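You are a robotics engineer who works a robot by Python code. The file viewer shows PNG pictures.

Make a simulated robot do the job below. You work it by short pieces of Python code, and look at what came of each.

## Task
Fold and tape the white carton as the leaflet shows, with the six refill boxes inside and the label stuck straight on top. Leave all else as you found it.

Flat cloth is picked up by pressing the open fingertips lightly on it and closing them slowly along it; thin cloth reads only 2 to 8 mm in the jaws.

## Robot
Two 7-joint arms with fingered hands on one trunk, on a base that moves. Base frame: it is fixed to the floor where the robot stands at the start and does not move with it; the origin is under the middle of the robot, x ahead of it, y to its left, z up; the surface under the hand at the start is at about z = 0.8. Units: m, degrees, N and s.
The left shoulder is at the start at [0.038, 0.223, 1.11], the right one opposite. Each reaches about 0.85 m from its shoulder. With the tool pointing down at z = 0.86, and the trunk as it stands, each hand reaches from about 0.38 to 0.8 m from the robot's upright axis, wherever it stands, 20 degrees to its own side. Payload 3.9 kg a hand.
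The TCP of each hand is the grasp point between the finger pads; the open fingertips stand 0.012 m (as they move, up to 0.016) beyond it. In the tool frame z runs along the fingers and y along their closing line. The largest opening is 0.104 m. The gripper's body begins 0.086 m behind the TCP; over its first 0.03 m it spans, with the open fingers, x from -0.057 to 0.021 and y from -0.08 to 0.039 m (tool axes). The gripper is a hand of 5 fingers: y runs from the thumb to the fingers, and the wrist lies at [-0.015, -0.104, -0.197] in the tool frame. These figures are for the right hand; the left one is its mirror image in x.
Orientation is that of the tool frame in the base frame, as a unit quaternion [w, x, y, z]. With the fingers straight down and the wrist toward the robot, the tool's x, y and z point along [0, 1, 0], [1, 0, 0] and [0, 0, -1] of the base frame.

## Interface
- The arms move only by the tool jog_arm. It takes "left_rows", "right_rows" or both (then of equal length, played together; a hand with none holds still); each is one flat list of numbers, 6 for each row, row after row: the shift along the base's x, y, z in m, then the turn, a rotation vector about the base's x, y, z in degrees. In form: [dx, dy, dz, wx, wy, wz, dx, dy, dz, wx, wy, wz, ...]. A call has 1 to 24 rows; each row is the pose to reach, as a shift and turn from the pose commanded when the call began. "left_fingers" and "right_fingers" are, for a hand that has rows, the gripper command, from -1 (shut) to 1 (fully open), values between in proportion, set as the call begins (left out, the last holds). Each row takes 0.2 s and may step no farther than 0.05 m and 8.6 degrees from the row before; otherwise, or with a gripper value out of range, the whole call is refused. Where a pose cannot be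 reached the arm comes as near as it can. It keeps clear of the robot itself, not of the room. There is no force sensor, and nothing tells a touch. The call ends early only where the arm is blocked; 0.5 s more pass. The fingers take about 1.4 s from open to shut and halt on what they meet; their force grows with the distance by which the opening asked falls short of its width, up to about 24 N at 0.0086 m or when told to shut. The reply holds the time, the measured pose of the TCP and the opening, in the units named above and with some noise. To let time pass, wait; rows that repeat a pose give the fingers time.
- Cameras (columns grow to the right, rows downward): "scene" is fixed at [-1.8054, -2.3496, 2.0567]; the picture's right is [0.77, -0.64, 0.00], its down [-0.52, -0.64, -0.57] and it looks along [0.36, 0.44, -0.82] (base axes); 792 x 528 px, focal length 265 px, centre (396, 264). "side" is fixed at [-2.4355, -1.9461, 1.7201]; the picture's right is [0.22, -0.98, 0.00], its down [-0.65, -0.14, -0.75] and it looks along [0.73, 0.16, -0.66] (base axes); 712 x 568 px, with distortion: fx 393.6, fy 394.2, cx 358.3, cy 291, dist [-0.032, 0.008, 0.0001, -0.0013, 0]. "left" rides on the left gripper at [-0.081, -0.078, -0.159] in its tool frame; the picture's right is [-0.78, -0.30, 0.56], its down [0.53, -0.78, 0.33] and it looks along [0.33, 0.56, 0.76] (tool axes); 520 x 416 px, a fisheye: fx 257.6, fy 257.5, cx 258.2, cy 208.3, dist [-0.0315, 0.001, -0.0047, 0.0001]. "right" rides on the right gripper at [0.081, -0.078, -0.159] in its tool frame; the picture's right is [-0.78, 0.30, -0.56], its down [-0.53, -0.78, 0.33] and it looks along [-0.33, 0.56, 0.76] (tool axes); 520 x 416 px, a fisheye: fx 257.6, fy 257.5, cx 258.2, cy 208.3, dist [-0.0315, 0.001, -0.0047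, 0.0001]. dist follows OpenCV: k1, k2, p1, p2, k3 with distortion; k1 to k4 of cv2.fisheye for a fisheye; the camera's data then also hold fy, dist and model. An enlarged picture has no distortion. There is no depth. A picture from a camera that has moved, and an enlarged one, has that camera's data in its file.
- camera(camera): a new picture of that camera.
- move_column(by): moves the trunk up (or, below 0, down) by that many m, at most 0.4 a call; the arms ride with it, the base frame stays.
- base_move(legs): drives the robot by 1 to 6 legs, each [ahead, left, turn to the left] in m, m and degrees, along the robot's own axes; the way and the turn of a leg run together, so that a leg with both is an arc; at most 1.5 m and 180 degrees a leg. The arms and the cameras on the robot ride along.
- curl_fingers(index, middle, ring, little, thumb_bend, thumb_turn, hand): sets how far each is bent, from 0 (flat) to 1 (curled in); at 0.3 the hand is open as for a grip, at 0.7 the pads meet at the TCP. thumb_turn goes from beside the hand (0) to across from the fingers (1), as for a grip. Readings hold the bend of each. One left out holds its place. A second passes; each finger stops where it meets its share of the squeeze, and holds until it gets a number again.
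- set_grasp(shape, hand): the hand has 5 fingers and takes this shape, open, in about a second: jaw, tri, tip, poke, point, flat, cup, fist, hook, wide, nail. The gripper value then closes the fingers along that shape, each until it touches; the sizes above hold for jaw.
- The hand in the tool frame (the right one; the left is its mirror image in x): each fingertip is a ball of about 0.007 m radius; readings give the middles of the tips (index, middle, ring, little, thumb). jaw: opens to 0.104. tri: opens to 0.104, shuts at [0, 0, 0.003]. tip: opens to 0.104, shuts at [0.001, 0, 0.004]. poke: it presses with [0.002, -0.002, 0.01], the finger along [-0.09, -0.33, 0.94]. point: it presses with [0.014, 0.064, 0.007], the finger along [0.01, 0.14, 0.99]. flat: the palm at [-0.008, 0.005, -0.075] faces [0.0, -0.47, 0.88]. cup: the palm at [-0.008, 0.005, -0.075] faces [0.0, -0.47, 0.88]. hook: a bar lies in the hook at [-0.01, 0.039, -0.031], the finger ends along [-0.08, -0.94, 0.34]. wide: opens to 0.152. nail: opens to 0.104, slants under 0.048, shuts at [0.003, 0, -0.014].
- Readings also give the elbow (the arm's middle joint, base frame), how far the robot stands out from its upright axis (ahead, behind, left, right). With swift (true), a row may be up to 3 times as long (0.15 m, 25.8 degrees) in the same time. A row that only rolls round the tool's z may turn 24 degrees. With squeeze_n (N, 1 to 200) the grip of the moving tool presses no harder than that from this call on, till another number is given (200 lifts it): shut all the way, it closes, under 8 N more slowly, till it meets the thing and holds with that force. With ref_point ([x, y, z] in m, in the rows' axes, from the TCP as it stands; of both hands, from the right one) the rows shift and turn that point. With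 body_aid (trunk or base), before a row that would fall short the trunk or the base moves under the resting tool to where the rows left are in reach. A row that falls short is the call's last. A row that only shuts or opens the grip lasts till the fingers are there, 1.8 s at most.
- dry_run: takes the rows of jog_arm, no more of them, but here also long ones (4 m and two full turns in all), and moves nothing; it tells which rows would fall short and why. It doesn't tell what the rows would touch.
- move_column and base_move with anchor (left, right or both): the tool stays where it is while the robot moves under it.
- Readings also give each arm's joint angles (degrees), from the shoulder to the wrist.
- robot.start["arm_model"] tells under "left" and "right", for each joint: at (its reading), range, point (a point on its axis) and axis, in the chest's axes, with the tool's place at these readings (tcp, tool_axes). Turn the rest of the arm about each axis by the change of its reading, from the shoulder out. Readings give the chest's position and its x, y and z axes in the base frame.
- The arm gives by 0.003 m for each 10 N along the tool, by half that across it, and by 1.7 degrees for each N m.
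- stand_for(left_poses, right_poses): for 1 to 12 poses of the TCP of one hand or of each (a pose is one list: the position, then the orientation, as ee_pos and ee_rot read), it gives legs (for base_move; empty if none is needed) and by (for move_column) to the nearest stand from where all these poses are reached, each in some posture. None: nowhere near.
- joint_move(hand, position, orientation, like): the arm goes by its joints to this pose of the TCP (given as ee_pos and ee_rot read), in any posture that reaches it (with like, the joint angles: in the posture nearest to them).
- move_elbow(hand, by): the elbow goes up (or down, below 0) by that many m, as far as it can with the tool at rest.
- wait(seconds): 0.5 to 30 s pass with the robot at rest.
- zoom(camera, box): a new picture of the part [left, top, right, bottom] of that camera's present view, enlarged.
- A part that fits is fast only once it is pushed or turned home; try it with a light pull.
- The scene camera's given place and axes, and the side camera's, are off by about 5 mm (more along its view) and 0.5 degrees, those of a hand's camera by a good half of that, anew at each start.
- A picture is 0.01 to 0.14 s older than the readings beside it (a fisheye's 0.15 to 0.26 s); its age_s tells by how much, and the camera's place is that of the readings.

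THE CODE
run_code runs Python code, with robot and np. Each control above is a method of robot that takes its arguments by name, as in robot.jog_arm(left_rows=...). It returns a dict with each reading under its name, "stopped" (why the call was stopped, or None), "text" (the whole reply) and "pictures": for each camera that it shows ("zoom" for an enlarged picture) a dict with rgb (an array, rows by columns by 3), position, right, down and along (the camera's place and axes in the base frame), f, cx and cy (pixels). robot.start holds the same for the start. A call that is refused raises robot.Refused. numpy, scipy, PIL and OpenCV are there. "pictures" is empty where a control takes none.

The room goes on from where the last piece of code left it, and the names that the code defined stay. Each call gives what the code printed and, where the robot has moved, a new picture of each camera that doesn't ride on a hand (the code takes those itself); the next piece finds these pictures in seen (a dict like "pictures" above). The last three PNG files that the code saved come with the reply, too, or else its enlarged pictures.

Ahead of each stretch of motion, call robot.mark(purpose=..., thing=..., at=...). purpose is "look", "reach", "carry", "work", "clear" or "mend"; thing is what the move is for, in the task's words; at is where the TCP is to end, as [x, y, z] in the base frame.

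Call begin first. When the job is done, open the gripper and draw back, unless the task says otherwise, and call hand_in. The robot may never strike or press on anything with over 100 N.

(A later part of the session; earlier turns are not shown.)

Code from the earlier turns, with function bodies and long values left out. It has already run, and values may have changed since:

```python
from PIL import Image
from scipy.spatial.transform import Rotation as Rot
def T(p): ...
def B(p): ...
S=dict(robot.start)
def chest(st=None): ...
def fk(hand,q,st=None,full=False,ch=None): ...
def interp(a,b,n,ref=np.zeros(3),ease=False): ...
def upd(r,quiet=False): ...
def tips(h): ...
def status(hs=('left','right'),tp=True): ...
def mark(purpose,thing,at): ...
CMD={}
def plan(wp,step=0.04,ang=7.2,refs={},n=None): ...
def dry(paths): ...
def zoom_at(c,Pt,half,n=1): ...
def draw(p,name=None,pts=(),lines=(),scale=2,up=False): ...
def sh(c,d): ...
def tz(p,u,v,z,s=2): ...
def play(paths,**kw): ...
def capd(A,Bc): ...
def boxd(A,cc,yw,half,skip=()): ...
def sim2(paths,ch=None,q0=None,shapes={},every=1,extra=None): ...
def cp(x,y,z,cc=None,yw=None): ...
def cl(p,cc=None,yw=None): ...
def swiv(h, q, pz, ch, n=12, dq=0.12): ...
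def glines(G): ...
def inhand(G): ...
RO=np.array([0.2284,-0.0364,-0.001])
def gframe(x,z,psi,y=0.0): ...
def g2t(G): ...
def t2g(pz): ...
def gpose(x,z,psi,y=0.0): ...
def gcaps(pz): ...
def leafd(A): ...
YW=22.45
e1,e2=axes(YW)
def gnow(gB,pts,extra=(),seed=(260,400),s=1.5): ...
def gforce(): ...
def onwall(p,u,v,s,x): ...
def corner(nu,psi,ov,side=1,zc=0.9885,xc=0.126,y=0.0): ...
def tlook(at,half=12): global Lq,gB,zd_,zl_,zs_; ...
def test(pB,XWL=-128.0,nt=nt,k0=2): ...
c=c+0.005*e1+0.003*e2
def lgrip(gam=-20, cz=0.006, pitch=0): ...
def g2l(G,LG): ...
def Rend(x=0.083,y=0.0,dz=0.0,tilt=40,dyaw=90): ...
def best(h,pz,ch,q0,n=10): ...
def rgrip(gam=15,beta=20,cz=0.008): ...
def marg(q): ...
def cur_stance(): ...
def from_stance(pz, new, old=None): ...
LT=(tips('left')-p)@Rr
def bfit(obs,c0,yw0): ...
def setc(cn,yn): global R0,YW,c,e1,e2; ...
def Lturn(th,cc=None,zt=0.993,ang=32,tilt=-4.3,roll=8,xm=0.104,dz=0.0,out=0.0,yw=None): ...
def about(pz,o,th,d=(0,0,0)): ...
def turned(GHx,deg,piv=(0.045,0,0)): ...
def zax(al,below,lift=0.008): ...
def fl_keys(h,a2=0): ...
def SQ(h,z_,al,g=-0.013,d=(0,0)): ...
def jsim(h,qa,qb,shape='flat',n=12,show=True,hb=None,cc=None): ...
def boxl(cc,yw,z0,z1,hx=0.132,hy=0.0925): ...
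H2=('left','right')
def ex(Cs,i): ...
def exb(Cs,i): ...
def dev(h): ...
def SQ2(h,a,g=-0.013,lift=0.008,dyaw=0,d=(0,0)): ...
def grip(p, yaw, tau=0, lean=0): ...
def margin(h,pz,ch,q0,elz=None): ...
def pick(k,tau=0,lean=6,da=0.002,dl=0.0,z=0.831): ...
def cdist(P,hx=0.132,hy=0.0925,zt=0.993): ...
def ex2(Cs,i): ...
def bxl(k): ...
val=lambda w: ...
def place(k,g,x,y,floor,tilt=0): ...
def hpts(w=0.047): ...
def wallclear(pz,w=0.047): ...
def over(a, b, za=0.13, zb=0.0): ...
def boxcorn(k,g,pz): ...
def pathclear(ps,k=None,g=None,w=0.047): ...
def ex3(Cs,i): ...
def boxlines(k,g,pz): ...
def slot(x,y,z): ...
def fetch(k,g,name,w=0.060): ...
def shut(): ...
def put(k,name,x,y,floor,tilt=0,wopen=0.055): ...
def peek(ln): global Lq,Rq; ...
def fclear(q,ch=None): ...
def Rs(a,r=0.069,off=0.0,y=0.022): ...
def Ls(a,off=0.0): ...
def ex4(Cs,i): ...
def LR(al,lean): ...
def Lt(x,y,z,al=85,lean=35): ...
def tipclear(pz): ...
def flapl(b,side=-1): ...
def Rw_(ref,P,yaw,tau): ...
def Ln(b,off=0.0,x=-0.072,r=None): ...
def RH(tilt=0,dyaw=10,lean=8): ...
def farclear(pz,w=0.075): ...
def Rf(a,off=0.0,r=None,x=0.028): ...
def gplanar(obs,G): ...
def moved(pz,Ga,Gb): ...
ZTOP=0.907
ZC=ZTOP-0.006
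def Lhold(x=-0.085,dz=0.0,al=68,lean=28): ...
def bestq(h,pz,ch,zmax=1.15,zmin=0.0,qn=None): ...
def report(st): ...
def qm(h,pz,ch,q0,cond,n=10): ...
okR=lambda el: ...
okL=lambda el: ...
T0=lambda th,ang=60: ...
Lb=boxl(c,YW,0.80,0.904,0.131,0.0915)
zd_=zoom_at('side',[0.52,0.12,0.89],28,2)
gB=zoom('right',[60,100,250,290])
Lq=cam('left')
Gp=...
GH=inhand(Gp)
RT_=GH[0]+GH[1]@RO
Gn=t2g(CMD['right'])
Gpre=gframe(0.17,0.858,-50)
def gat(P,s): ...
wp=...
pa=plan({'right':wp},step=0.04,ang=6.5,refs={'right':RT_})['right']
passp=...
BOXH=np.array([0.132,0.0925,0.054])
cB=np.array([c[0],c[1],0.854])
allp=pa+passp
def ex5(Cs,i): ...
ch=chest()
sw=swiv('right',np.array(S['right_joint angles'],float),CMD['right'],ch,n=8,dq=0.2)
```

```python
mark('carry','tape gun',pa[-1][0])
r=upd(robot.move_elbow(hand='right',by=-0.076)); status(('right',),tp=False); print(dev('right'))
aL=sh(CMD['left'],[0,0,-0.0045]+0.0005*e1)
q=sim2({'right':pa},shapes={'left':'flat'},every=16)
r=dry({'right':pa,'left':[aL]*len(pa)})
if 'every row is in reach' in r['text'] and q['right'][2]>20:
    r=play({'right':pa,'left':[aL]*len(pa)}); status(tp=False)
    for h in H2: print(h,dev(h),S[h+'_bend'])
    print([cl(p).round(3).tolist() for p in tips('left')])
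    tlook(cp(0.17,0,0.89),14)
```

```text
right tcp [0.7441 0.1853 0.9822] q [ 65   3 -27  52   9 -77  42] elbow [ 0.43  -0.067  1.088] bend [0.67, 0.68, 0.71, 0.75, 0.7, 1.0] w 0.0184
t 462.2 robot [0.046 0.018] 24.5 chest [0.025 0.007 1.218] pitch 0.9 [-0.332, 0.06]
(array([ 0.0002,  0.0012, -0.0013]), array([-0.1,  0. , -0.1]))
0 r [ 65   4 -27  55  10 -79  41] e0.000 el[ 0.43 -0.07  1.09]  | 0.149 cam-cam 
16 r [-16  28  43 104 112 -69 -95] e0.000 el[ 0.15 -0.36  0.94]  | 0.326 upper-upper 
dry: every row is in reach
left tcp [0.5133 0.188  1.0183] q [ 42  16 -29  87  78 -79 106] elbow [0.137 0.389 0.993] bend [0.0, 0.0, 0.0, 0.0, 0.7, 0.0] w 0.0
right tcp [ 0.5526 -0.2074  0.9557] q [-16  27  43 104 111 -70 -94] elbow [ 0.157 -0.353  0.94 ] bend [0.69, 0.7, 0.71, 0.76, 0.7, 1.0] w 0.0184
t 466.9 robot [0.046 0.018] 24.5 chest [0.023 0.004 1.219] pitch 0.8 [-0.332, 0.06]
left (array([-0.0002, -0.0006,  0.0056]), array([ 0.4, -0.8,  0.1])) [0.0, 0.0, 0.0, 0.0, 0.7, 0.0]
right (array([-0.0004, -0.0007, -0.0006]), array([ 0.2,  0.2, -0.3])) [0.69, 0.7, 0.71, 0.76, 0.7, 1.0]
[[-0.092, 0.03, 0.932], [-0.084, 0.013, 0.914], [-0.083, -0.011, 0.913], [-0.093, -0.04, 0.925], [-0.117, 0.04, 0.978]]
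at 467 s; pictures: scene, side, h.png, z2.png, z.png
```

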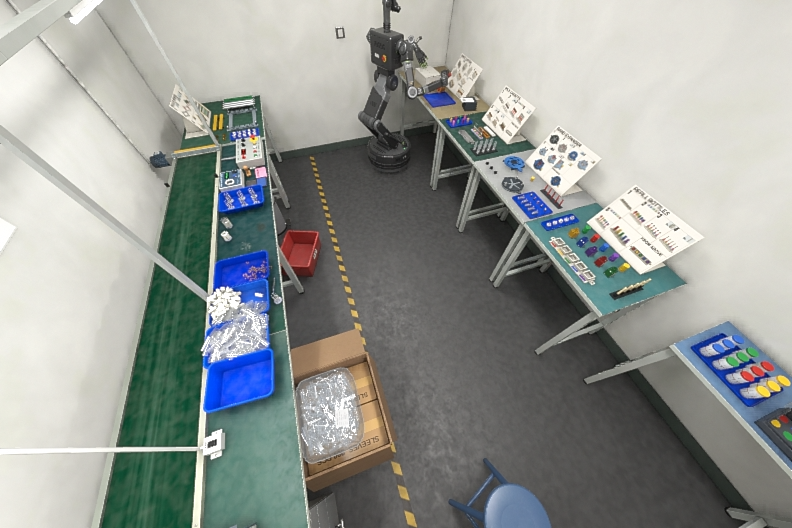

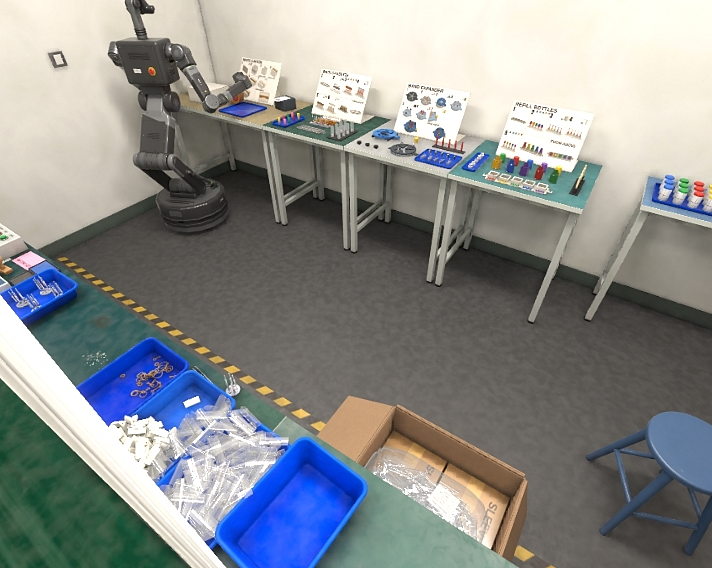

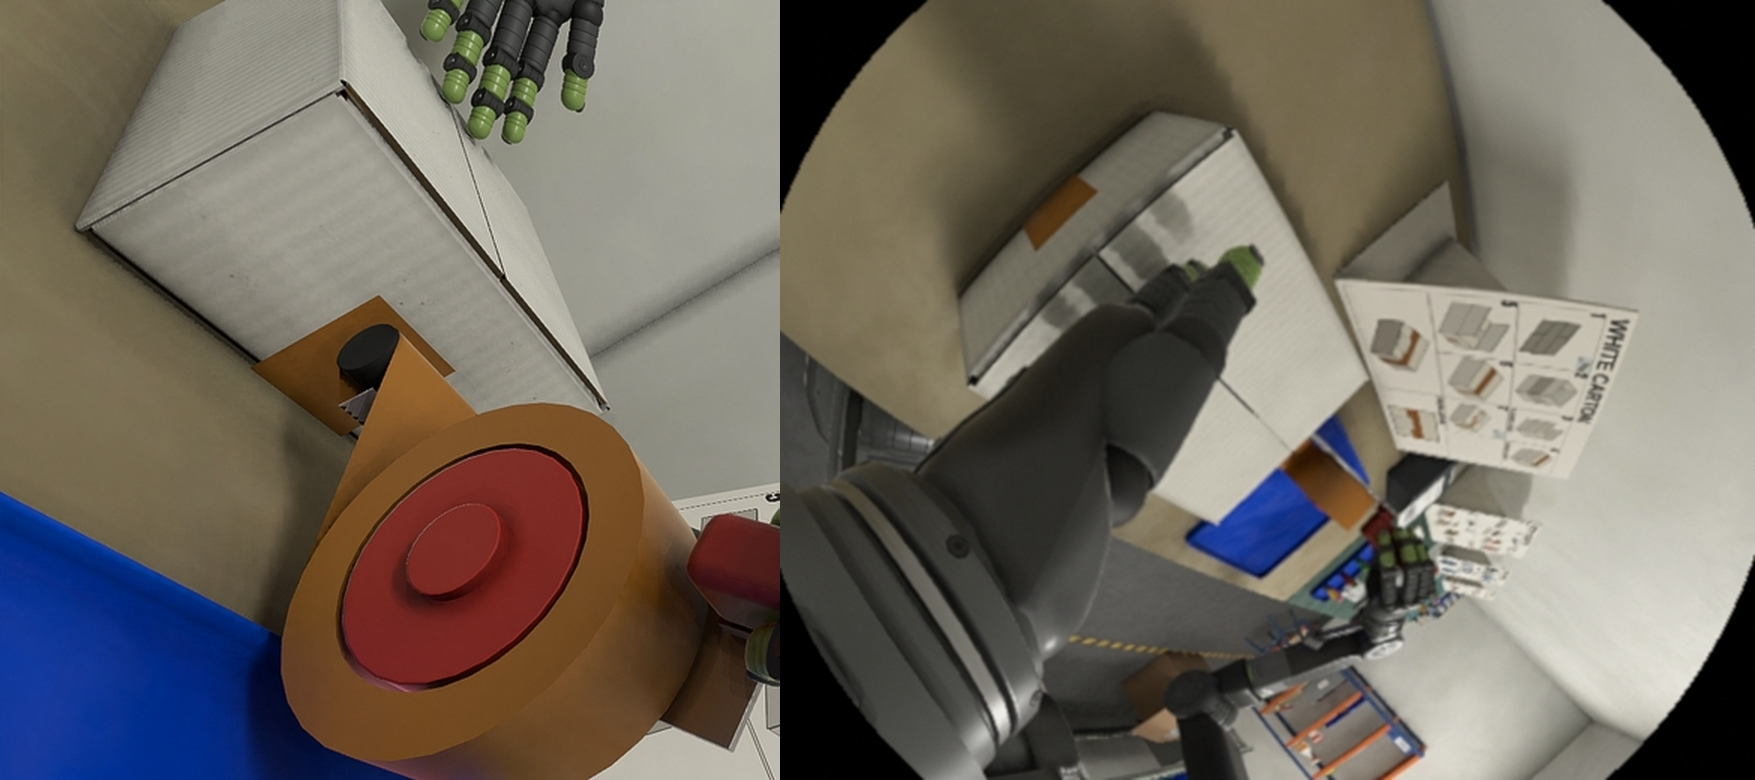

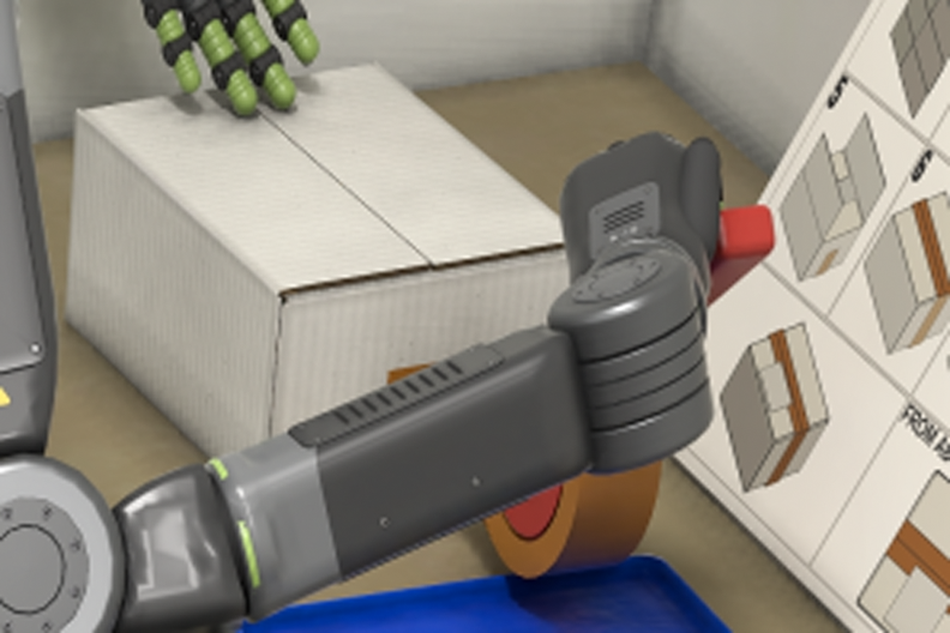

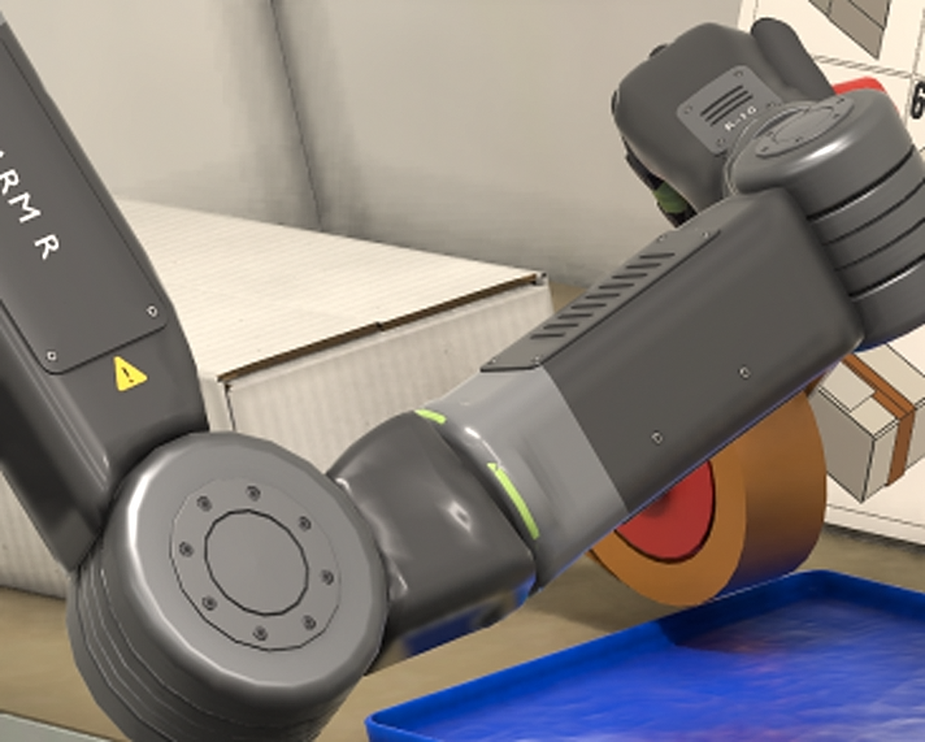

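```python
Gp=gnow(gB,{'rol':(367,351),'bt':(339,405),'br':(371,387),'hub':(453,550),'pc':(731,751)},seed=(290,380))
for nme,(u,v) in dict(tailN=(380,295),tailF=(455,371),seam=(503,277),nearTop=(343,92),farTop=(606,408),nearBot=(82,230),tailNb=(252,368)).items():
    print(nme,np.round(onwall(gB,u,v,1.5,0.132),4))
Image.fromarray(draw(gB,lines=glines(Gp)+Lb,scale=2.0)).save('h.png')
```

```text
res [0.8 0.5 0.6 0.5 0.3] [ 0.3 -0.1 -0.   0.  -0.1  0.2 -0.1  0.2 -0.  -0.7  0.2  0.2  0.2 -0.2 -0.2 -0.2 -0.1]
turn in hand [ 1.5 -1.8  0.9] roller [ 0.1752 -0.0024  0.8527] axes [[-0.758, -0.03, -0.651], [0.652, -0.032, -0.758], [0.001, -0.999, 0.044]]
tailN [ 0.132  -0.0222  0.8575]
tailF [0.132  0.0261 0.8568]
seam [ 0.132  -0.0024  0.9023]
nearTop [ 0.132  -0.09    0.8997]
farTop [0.132  0.0912 0.9008]
nearBot [ 0.132  -0.0912  0.8009]
tailNb [ 0.132  -0.0219  0.7976]
at 467 s; pictures: h.png
```

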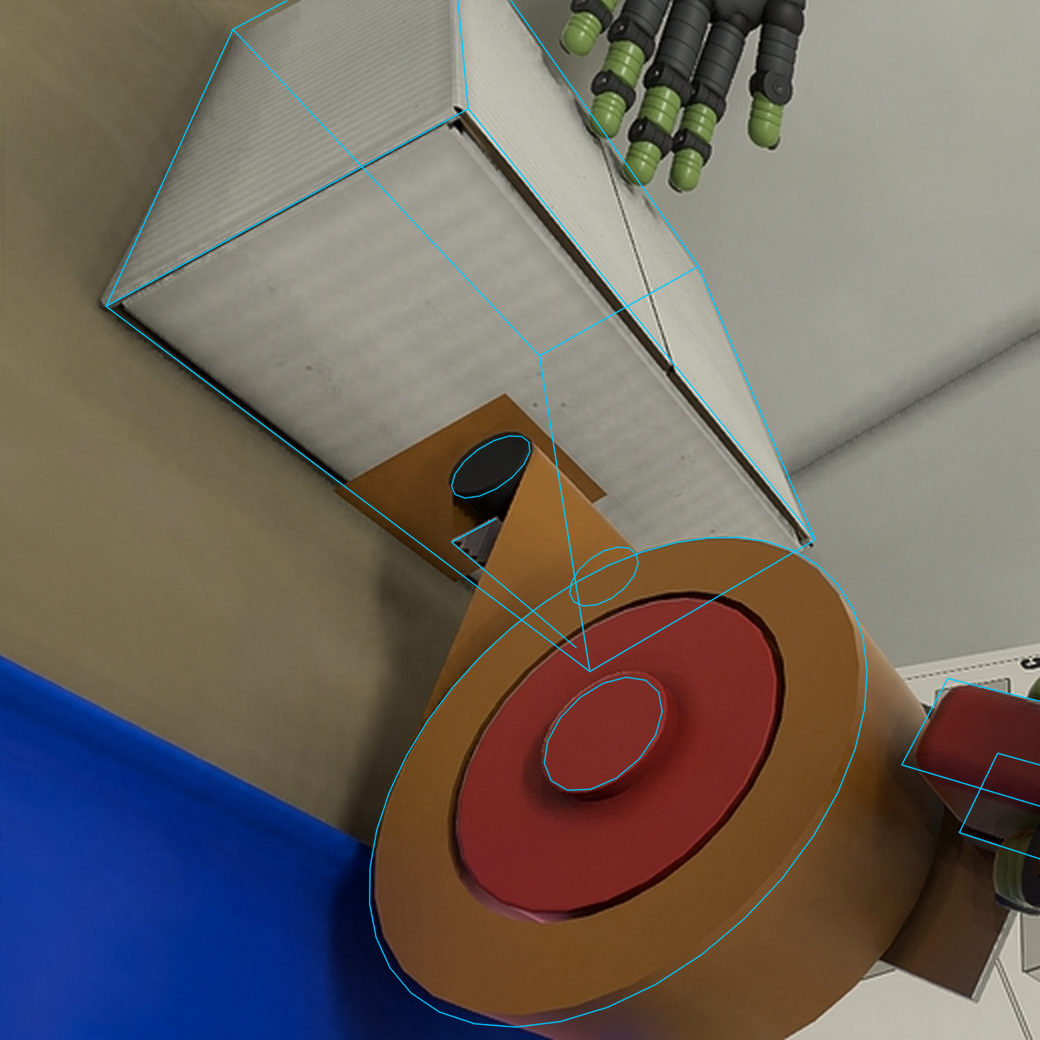

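```python
h_=inhand(Gp); GH=(GH[0]+0.8*(h_[0]-GH[0]),Rot.from_rotvec(0.8*Rot.from_matrix(h_[1]@GH[1].T).as_rotvec()).as_matrix()@GH[1]); RT_=GH[0]+GH[1]@RO
gforce()
pw=[gpose(x,z,-50,0.001) for x,z in ((0.166,0.856),(0.154,0.858),(0.145,0.858),(0.140,0.858),(0.1375,0.858),(0.1375,0.862),(0.1375,0.871),(0.1375,0.879))]
mark('work','tape',pw[-1][0])
r=play({'right':pw}); gforce(); print('L',dev('left'),[cl(p).round(3).tolist() for p in tips('left')[1:3]])
tlook(cp(0.14,0,0.88),10)
```

```text
dev carton mm [ 0.6 -0.4 -0.6] rot [-0.19  0.18 -0.27] roller cmd [ 0.1739 -0.0019  0.8538] meas [ 0.1742 -0.0019  0.8537]
dev carton mm [ 1.4 -0.7 -0.1] rot [ 0.15 -0.81  0.02] roller cmd [0.1375 0.001  0.879 ] meas [0.1404 0.0005 0.8766]
L (array([-0.0004, -0.0002,  0.0053]), array([ 0.5, -0.7,  0.1])) [[-0.083, 0.014, 0.915], [-0.083, -0.011, 0.913]]
at 469 s; pictures: scene, side, h.png, z2.png, z.png
```

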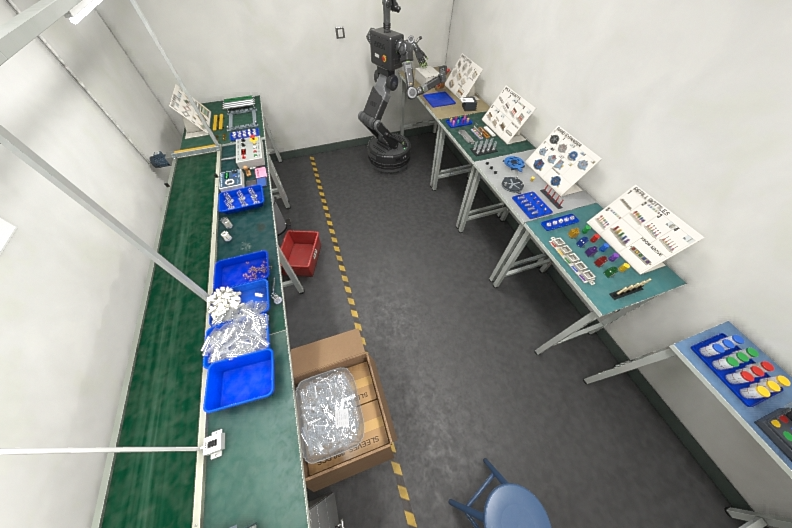

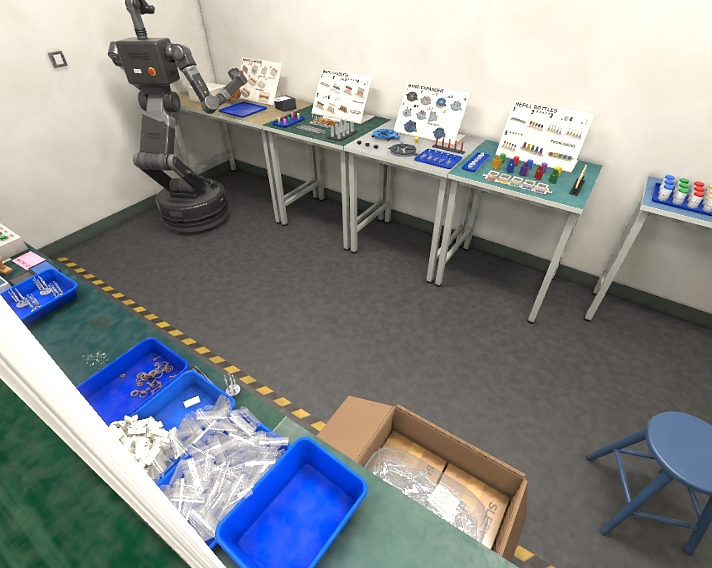

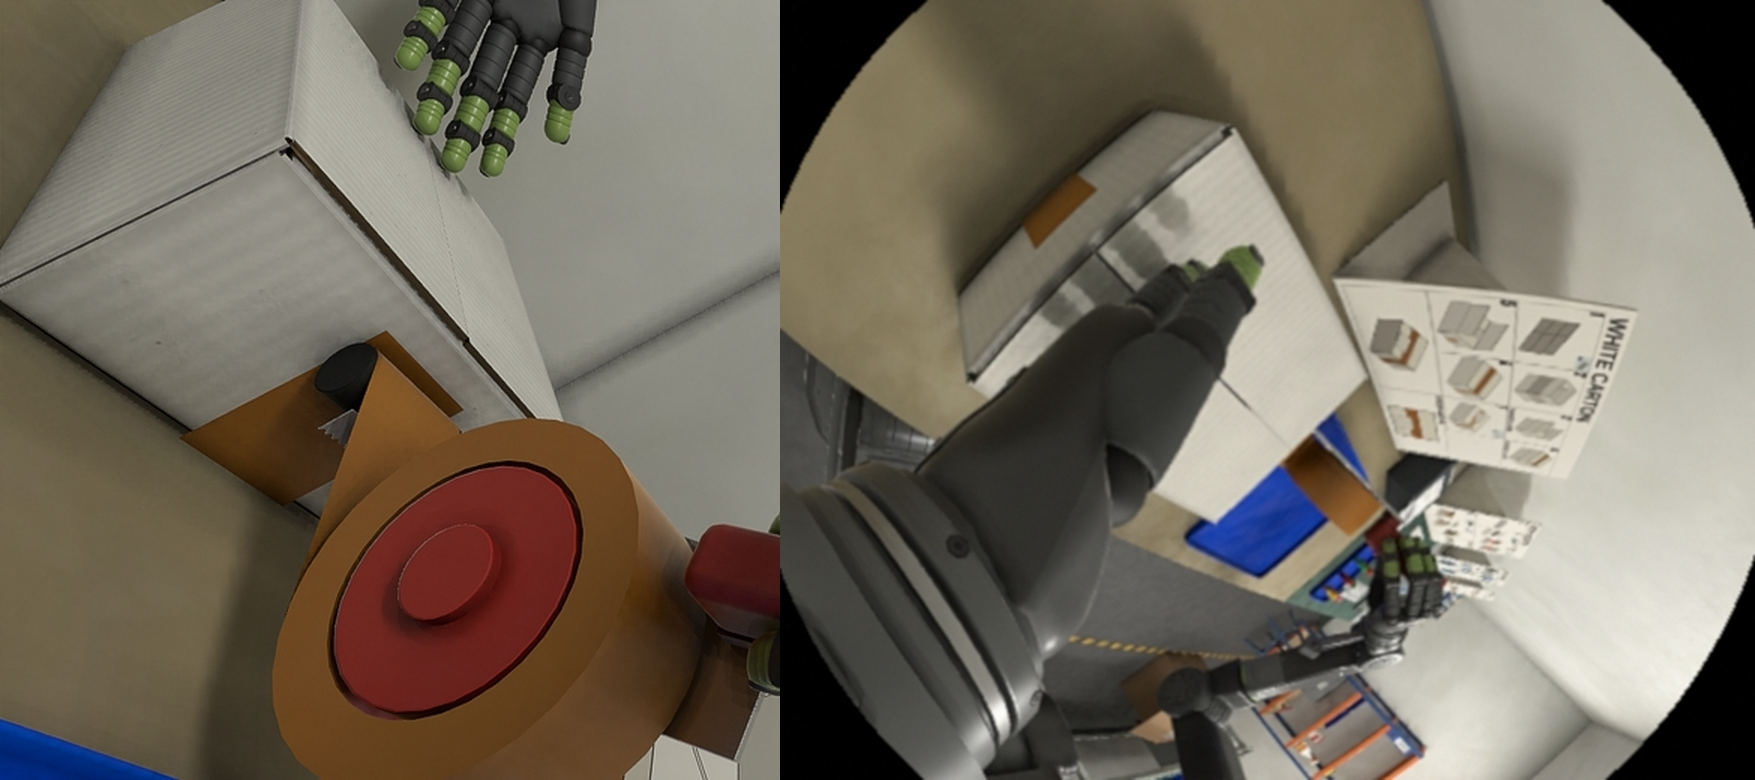

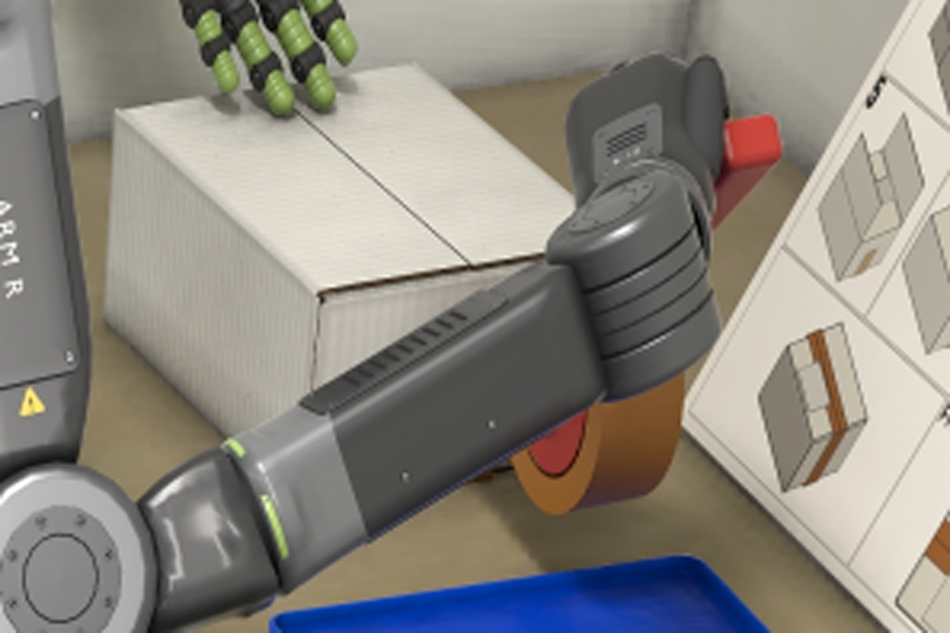

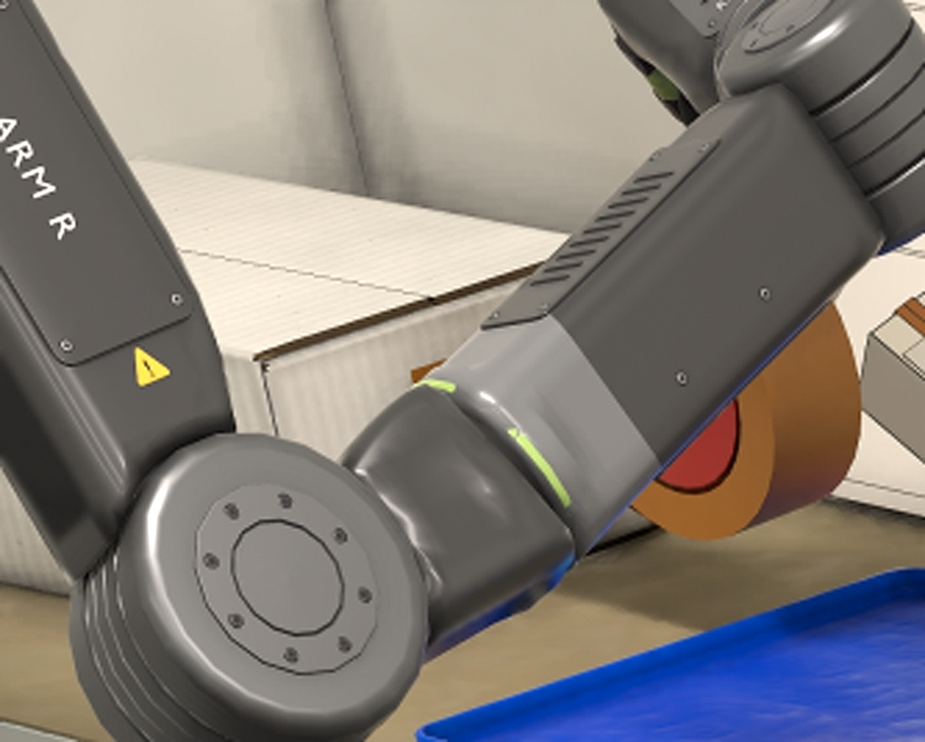

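```python
def refit(pts,w=0.8,**kw):
    global GH,RT_,Gp
    Gp=gnow(gB,pts,seed=kw.pop('seed',(280,400)),**kw); h_=inhand(Gp)
    GH=(GH[0]+w*(h_[0]-GH[0]),Rot.from_rotvec(w*Rot.from_matrix(h_[1]@GH[1].T).as_rotvec()).as_matrix()@GH[1]); RT_=GH[0]+GH[1]@RO
    a_=Gp[1][:,0]; print('psi',round(np.degrees(np.arctan2(a_@e1,-a_[2])),1)); gforce()
refit({'rol':(346,370),'bt':(318,428),'br':(351,409),'hub':(446,572),'pc':(738,761)})
print('tape top',onwall(gB,387,331,1.5,0.132).round(4),'near top corner',onwall(gB,287,150,1.5,0.132).round(4))
```

```text
res [0.3 0.6 0.4 0.7 0.4] [-0.1 -0.2 -0.4  0.  -0.3  0.1 -0.2  1.   0.6 -0.9 -0.8  0.2  0.1 -0.  -0.3 -0.3]
turn in hand [-1.   0.3  2.6] roller [0.1466 0.0012 0.8675] axes [[-0.726, 0.006, -0.688], [0.688, 0.02, -0.726], [0.009, -1.0, -0.019]]
psi -46.5
dev carton mm [ 1.4 -0.7 -0.1] rot [ 0.15 -0.81  0.02] roller cmd [0.1424 0.0015 0.8716] meas [0.1454 0.001  0.8693]
tape top [ 0.132  -0.0215  0.8827] near top corner [ 0.132  -0.0895  0.9004]
at 469 s; pictures: none, as the robot has not moved
```

```python
pw=[gpose(x,z,ps,0.001) for x,z,ps in ((0.140,0.877,-46),(0.1392,0.887,-45),(0.139,0.897,-42),(0.1385,0.906,-37),(0.1365,0.9125,-31),(0.132,0.9165,-24),(0.125,0.917,-17),(0.117,0.9155,-12),(0.108,0.915,-9),(0.10,0.915,-8))]
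mark('work','tape',pw[-1][0])
r=play({'right':pw}); gforce(); print('L',dev('left'),[cl(p).round(3).tolist() for p in tips('left')[1:3]]); status(('right',),tp=False)
tlook(cp(0.11,0,0.91),10)
```

```text
dev carton mm [1.2 0.1 0.4] rot [ 0.02  0.87 -0.3 ] roller cmd [0.1   0.001 0.915] meas [0.0984 0.0014 0.9162]
L (array([ 0.0001, -0.0004,  0.0048]), array([ 0.7, -0.6,  0.2])) [[-0.083, 0.013, 0.914], [-0.085, -0.011, 0.914]]
right tcp [ 0.5403 -0.0249  1.0993] q [ 36  59 -16 134  62 -74 -25] elbow [ 0.37  -0.388  1.088] bend [0.7, 0.71, 0.72, 0.76, 0.7, 1.0] w 0.0181
t 472.4 robot [0.046 0.018] 24.5 chest [0.022 0.006 1.218] pitch 0.8 [-0.332, 0.06]
at 472 s; pictures: scene, side, h.png, z2.png, z.png
```

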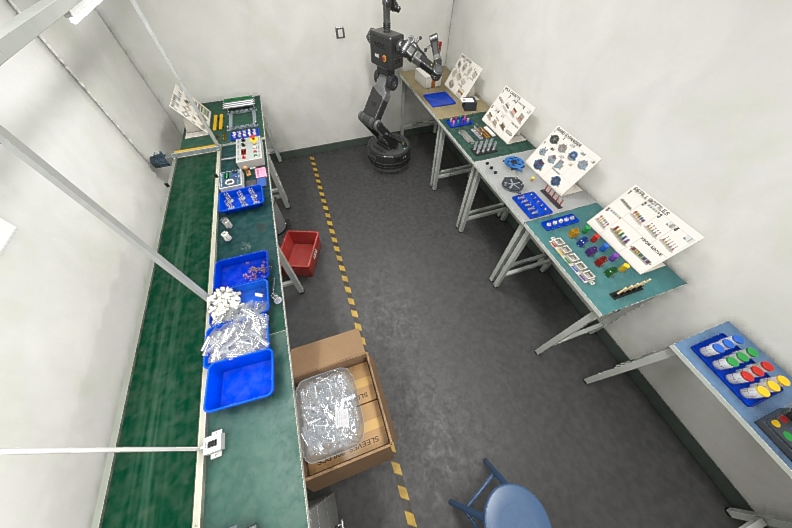

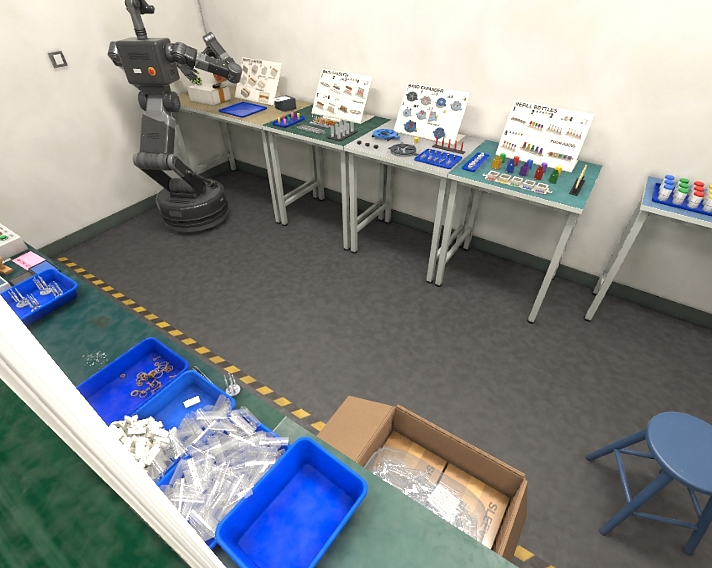

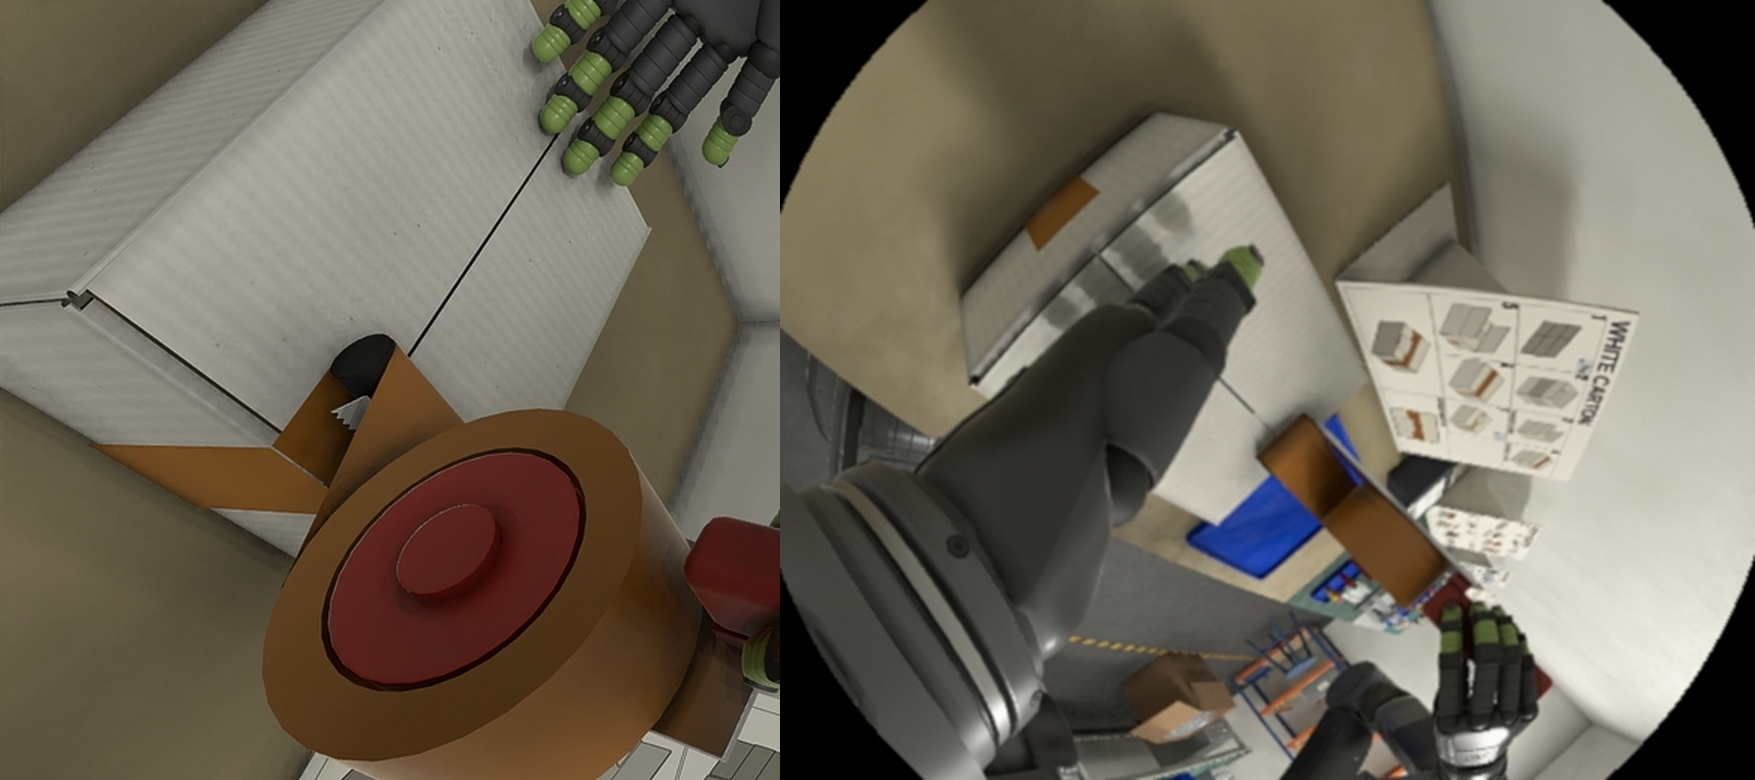

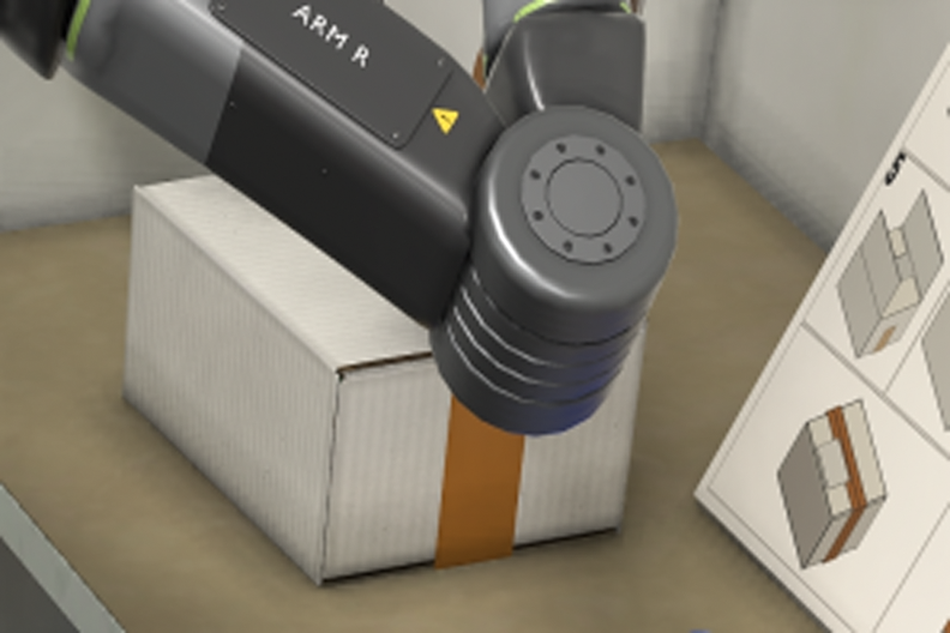

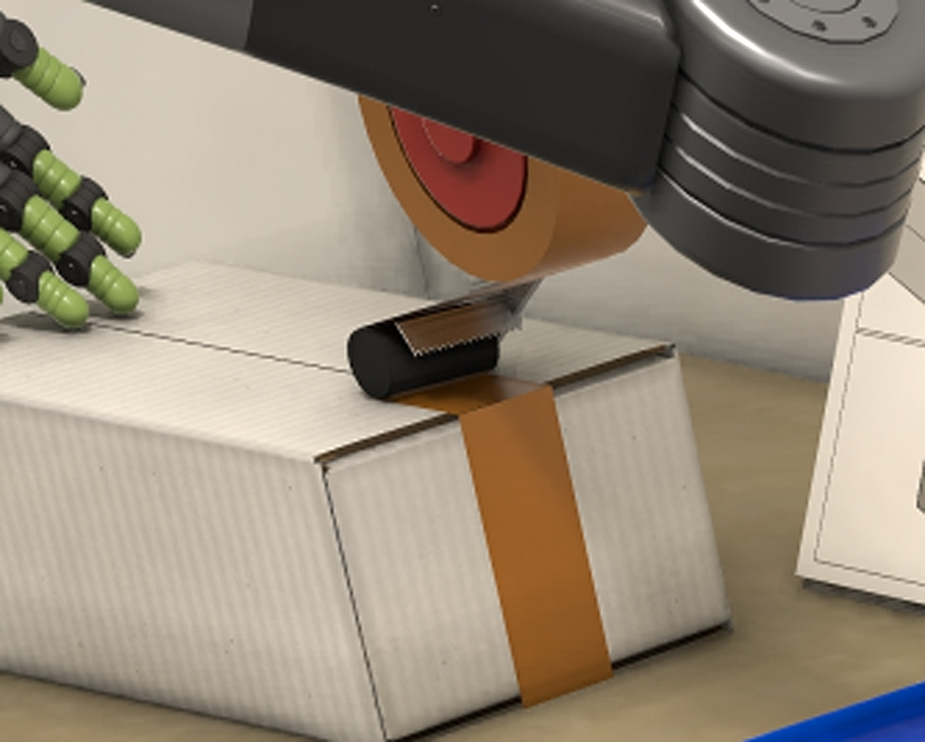

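```python
refit({'rol':(362,360),'bt':(331,410),'br':(365,395),'hub':(446,551),'pc':(724,757)},extra=[(zd_,371,361,1.3,'rol')])
print('tape edge',[cl(tz(gB,u,v,0.907,1.5)).round(4) for u,v in ((273,447),(330,372),(412,355),(555,138))])
print(Lturn(0,c,ZTOP,ang=60,tilt=-8,roll=5,xm=0.092,dz=-0.0035)[0], LT)
```

```text
res [1.3 0.6 0.1 0.9 0.7 1.8] [-0.5 -0.6 -0.3 -0.2 -0.1  0.2 -0.1 -0.  -0.4 -0.6 -0.6 -0.4 -0.3 -0.3 -0.1 -0.  -0.7]
turn in hand [ 4.1 -0.3 -1.2] roller [0.0932 0.0029 0.9161] axes [[-0.175, -0.004, -0.985], [0.982, -0.076, -0.175], [-0.074, -0.997, 0.017]]
psi -10.1
dev carton mm [1.2 0.1 0.4] rot [ 0.02  0.87 -0.3 ] roller cmd [0.0959 0.0021 0.9149] meas [0.0942 0.0025 0.9161]
tape edge [array([ 0.1343, -0.0241,  0.907 ]), array([ 0.0997, -0.0232,  0.907 ]), array([0.0702, 0.0003, 0.907 ]), array([-0.0849,  0.0015,  0.907 ])]
[0.4896 0.08   0.8994] [[-0.0067  0.0664 -0.0013]
 [ 0.0112  0.0756  0.0011]
 [ 0.0304  0.0849 -0.0133]
 [ 0.0482  0.0648 -0.0246]
 [-0.0015 -0.0679 -0.0018]]
at 472 s; pictures: none, as the robot has not moved
```

```python
zl_=zoom_at('left',cp(0.10,0,0.91),32,3); draw(zl_,'z.png',scale=1.8,pts=[cp(x,-0.024,0.907) for x in (0.127,0.106,0.085,0.064)])
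zd_=zoom_at('side',cp(0.11,0,0.91),7,4); draw(zd_,'z2.png',scale=1.4,pts=[cp(x,-0.03,0.907) for x in (0.127,0.106,0.085,0.064)])
```

```text
at 472 s; pictures: z.png, z2.png
```

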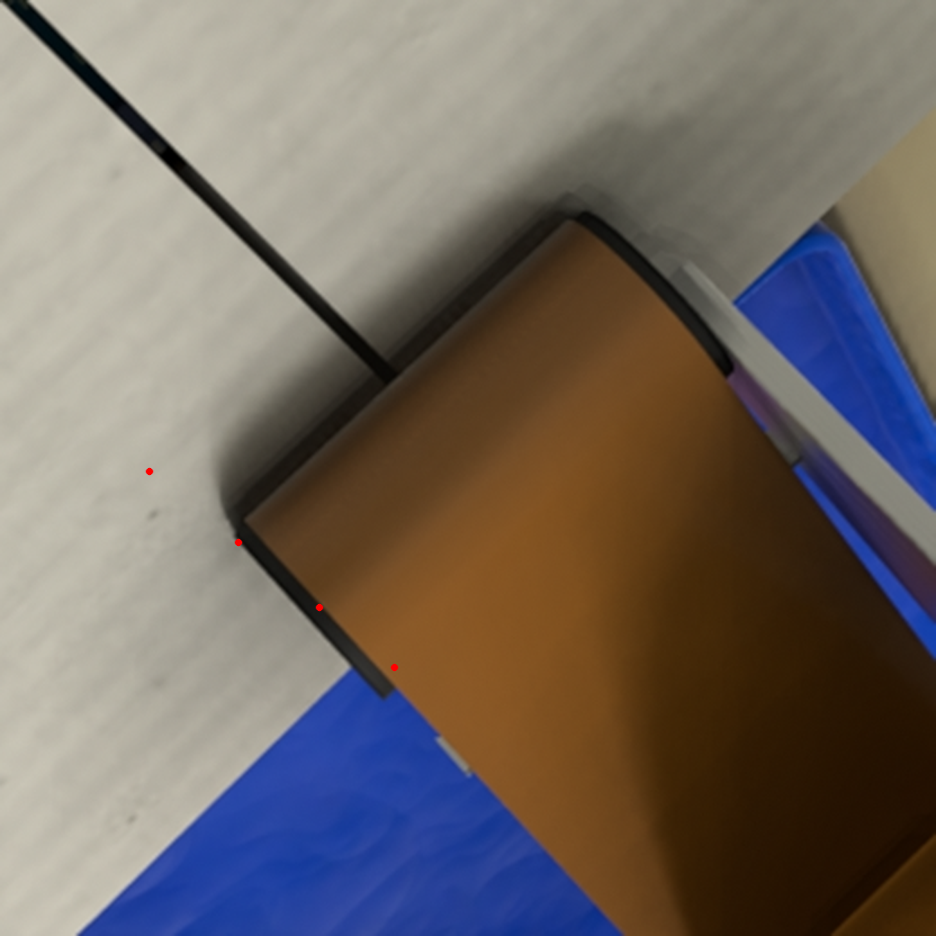

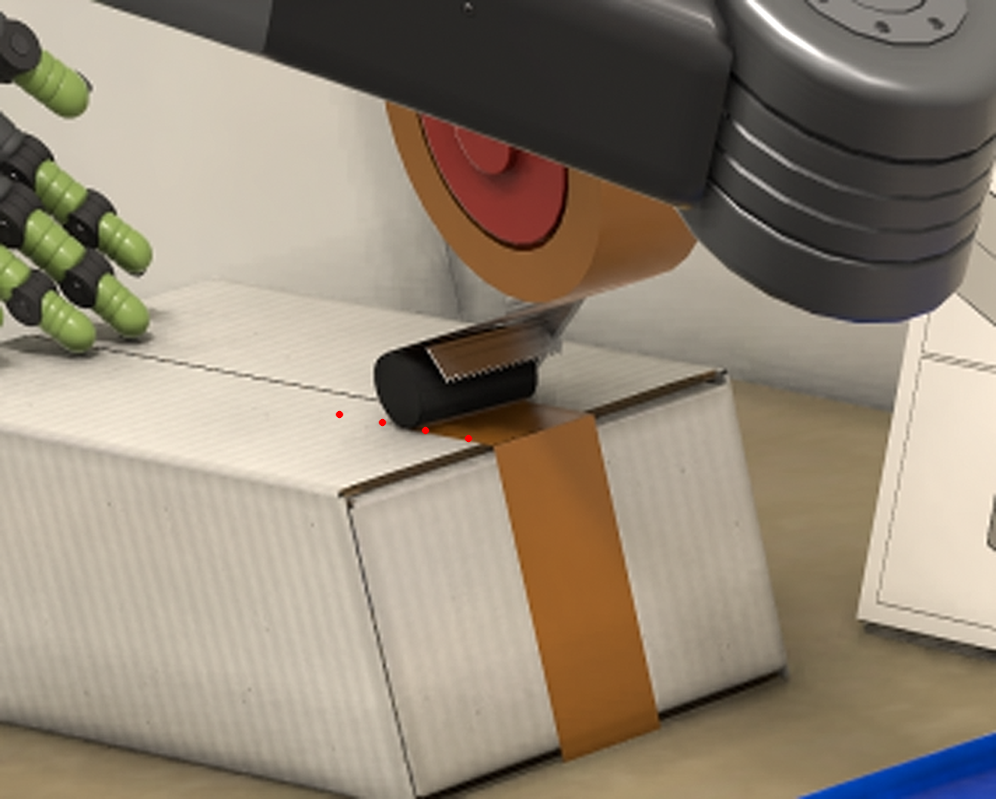

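```python
pw=[gpose(x,z,-9,0.001) for x,z in ((0.096,0.9128),(0.090,0.9125),(0.078,0.9125),(0.062,0.9125),(0.044,0.9125),(0.026,0.9125),(0.010,0.9125),(-0.002,0.9125),(-0.008,0.9125))]
mark('work','tape',pw[-1][0])
r=play({'right':pw}); gforce(); print('L',dev('left'),[cl(p).round(3).tolist() for p in tips('left')[1:3]]); status(('right',),tp=False)
tlook(cp(0.04,0,0.91),13)
```

```text
dev carton mm [-0.1 -0.1 -0.1] rot [0.02 0.51 0.07] roller cmd [-0.008   0.001   0.9125] meas [-0.0097  0.0009  0.9129]
L (array([-0.0002,  0.    ,  0.0047]), array([ 0.5, -0.6,  0.1])) [[-0.085, 0.013, 0.914], [-0.083, -0.01, 0.913]]
right tcp [0.5331 0.08   1.0964] q [ 50  40 -33 129  48 -82 -21] elbow [ 0.419 -0.281  1.062] bend [0.7, 0.71, 0.72, 0.76, 0.7, 1.0] w 0.0183
t 474.8 robot [0.046 0.019] 24.5 chest [0.023 0.006 1.218] pitch 0.8 [-0.332, 0.06]
at 475 s; pictures: scene, side, h.png, z2.png, z.png
```

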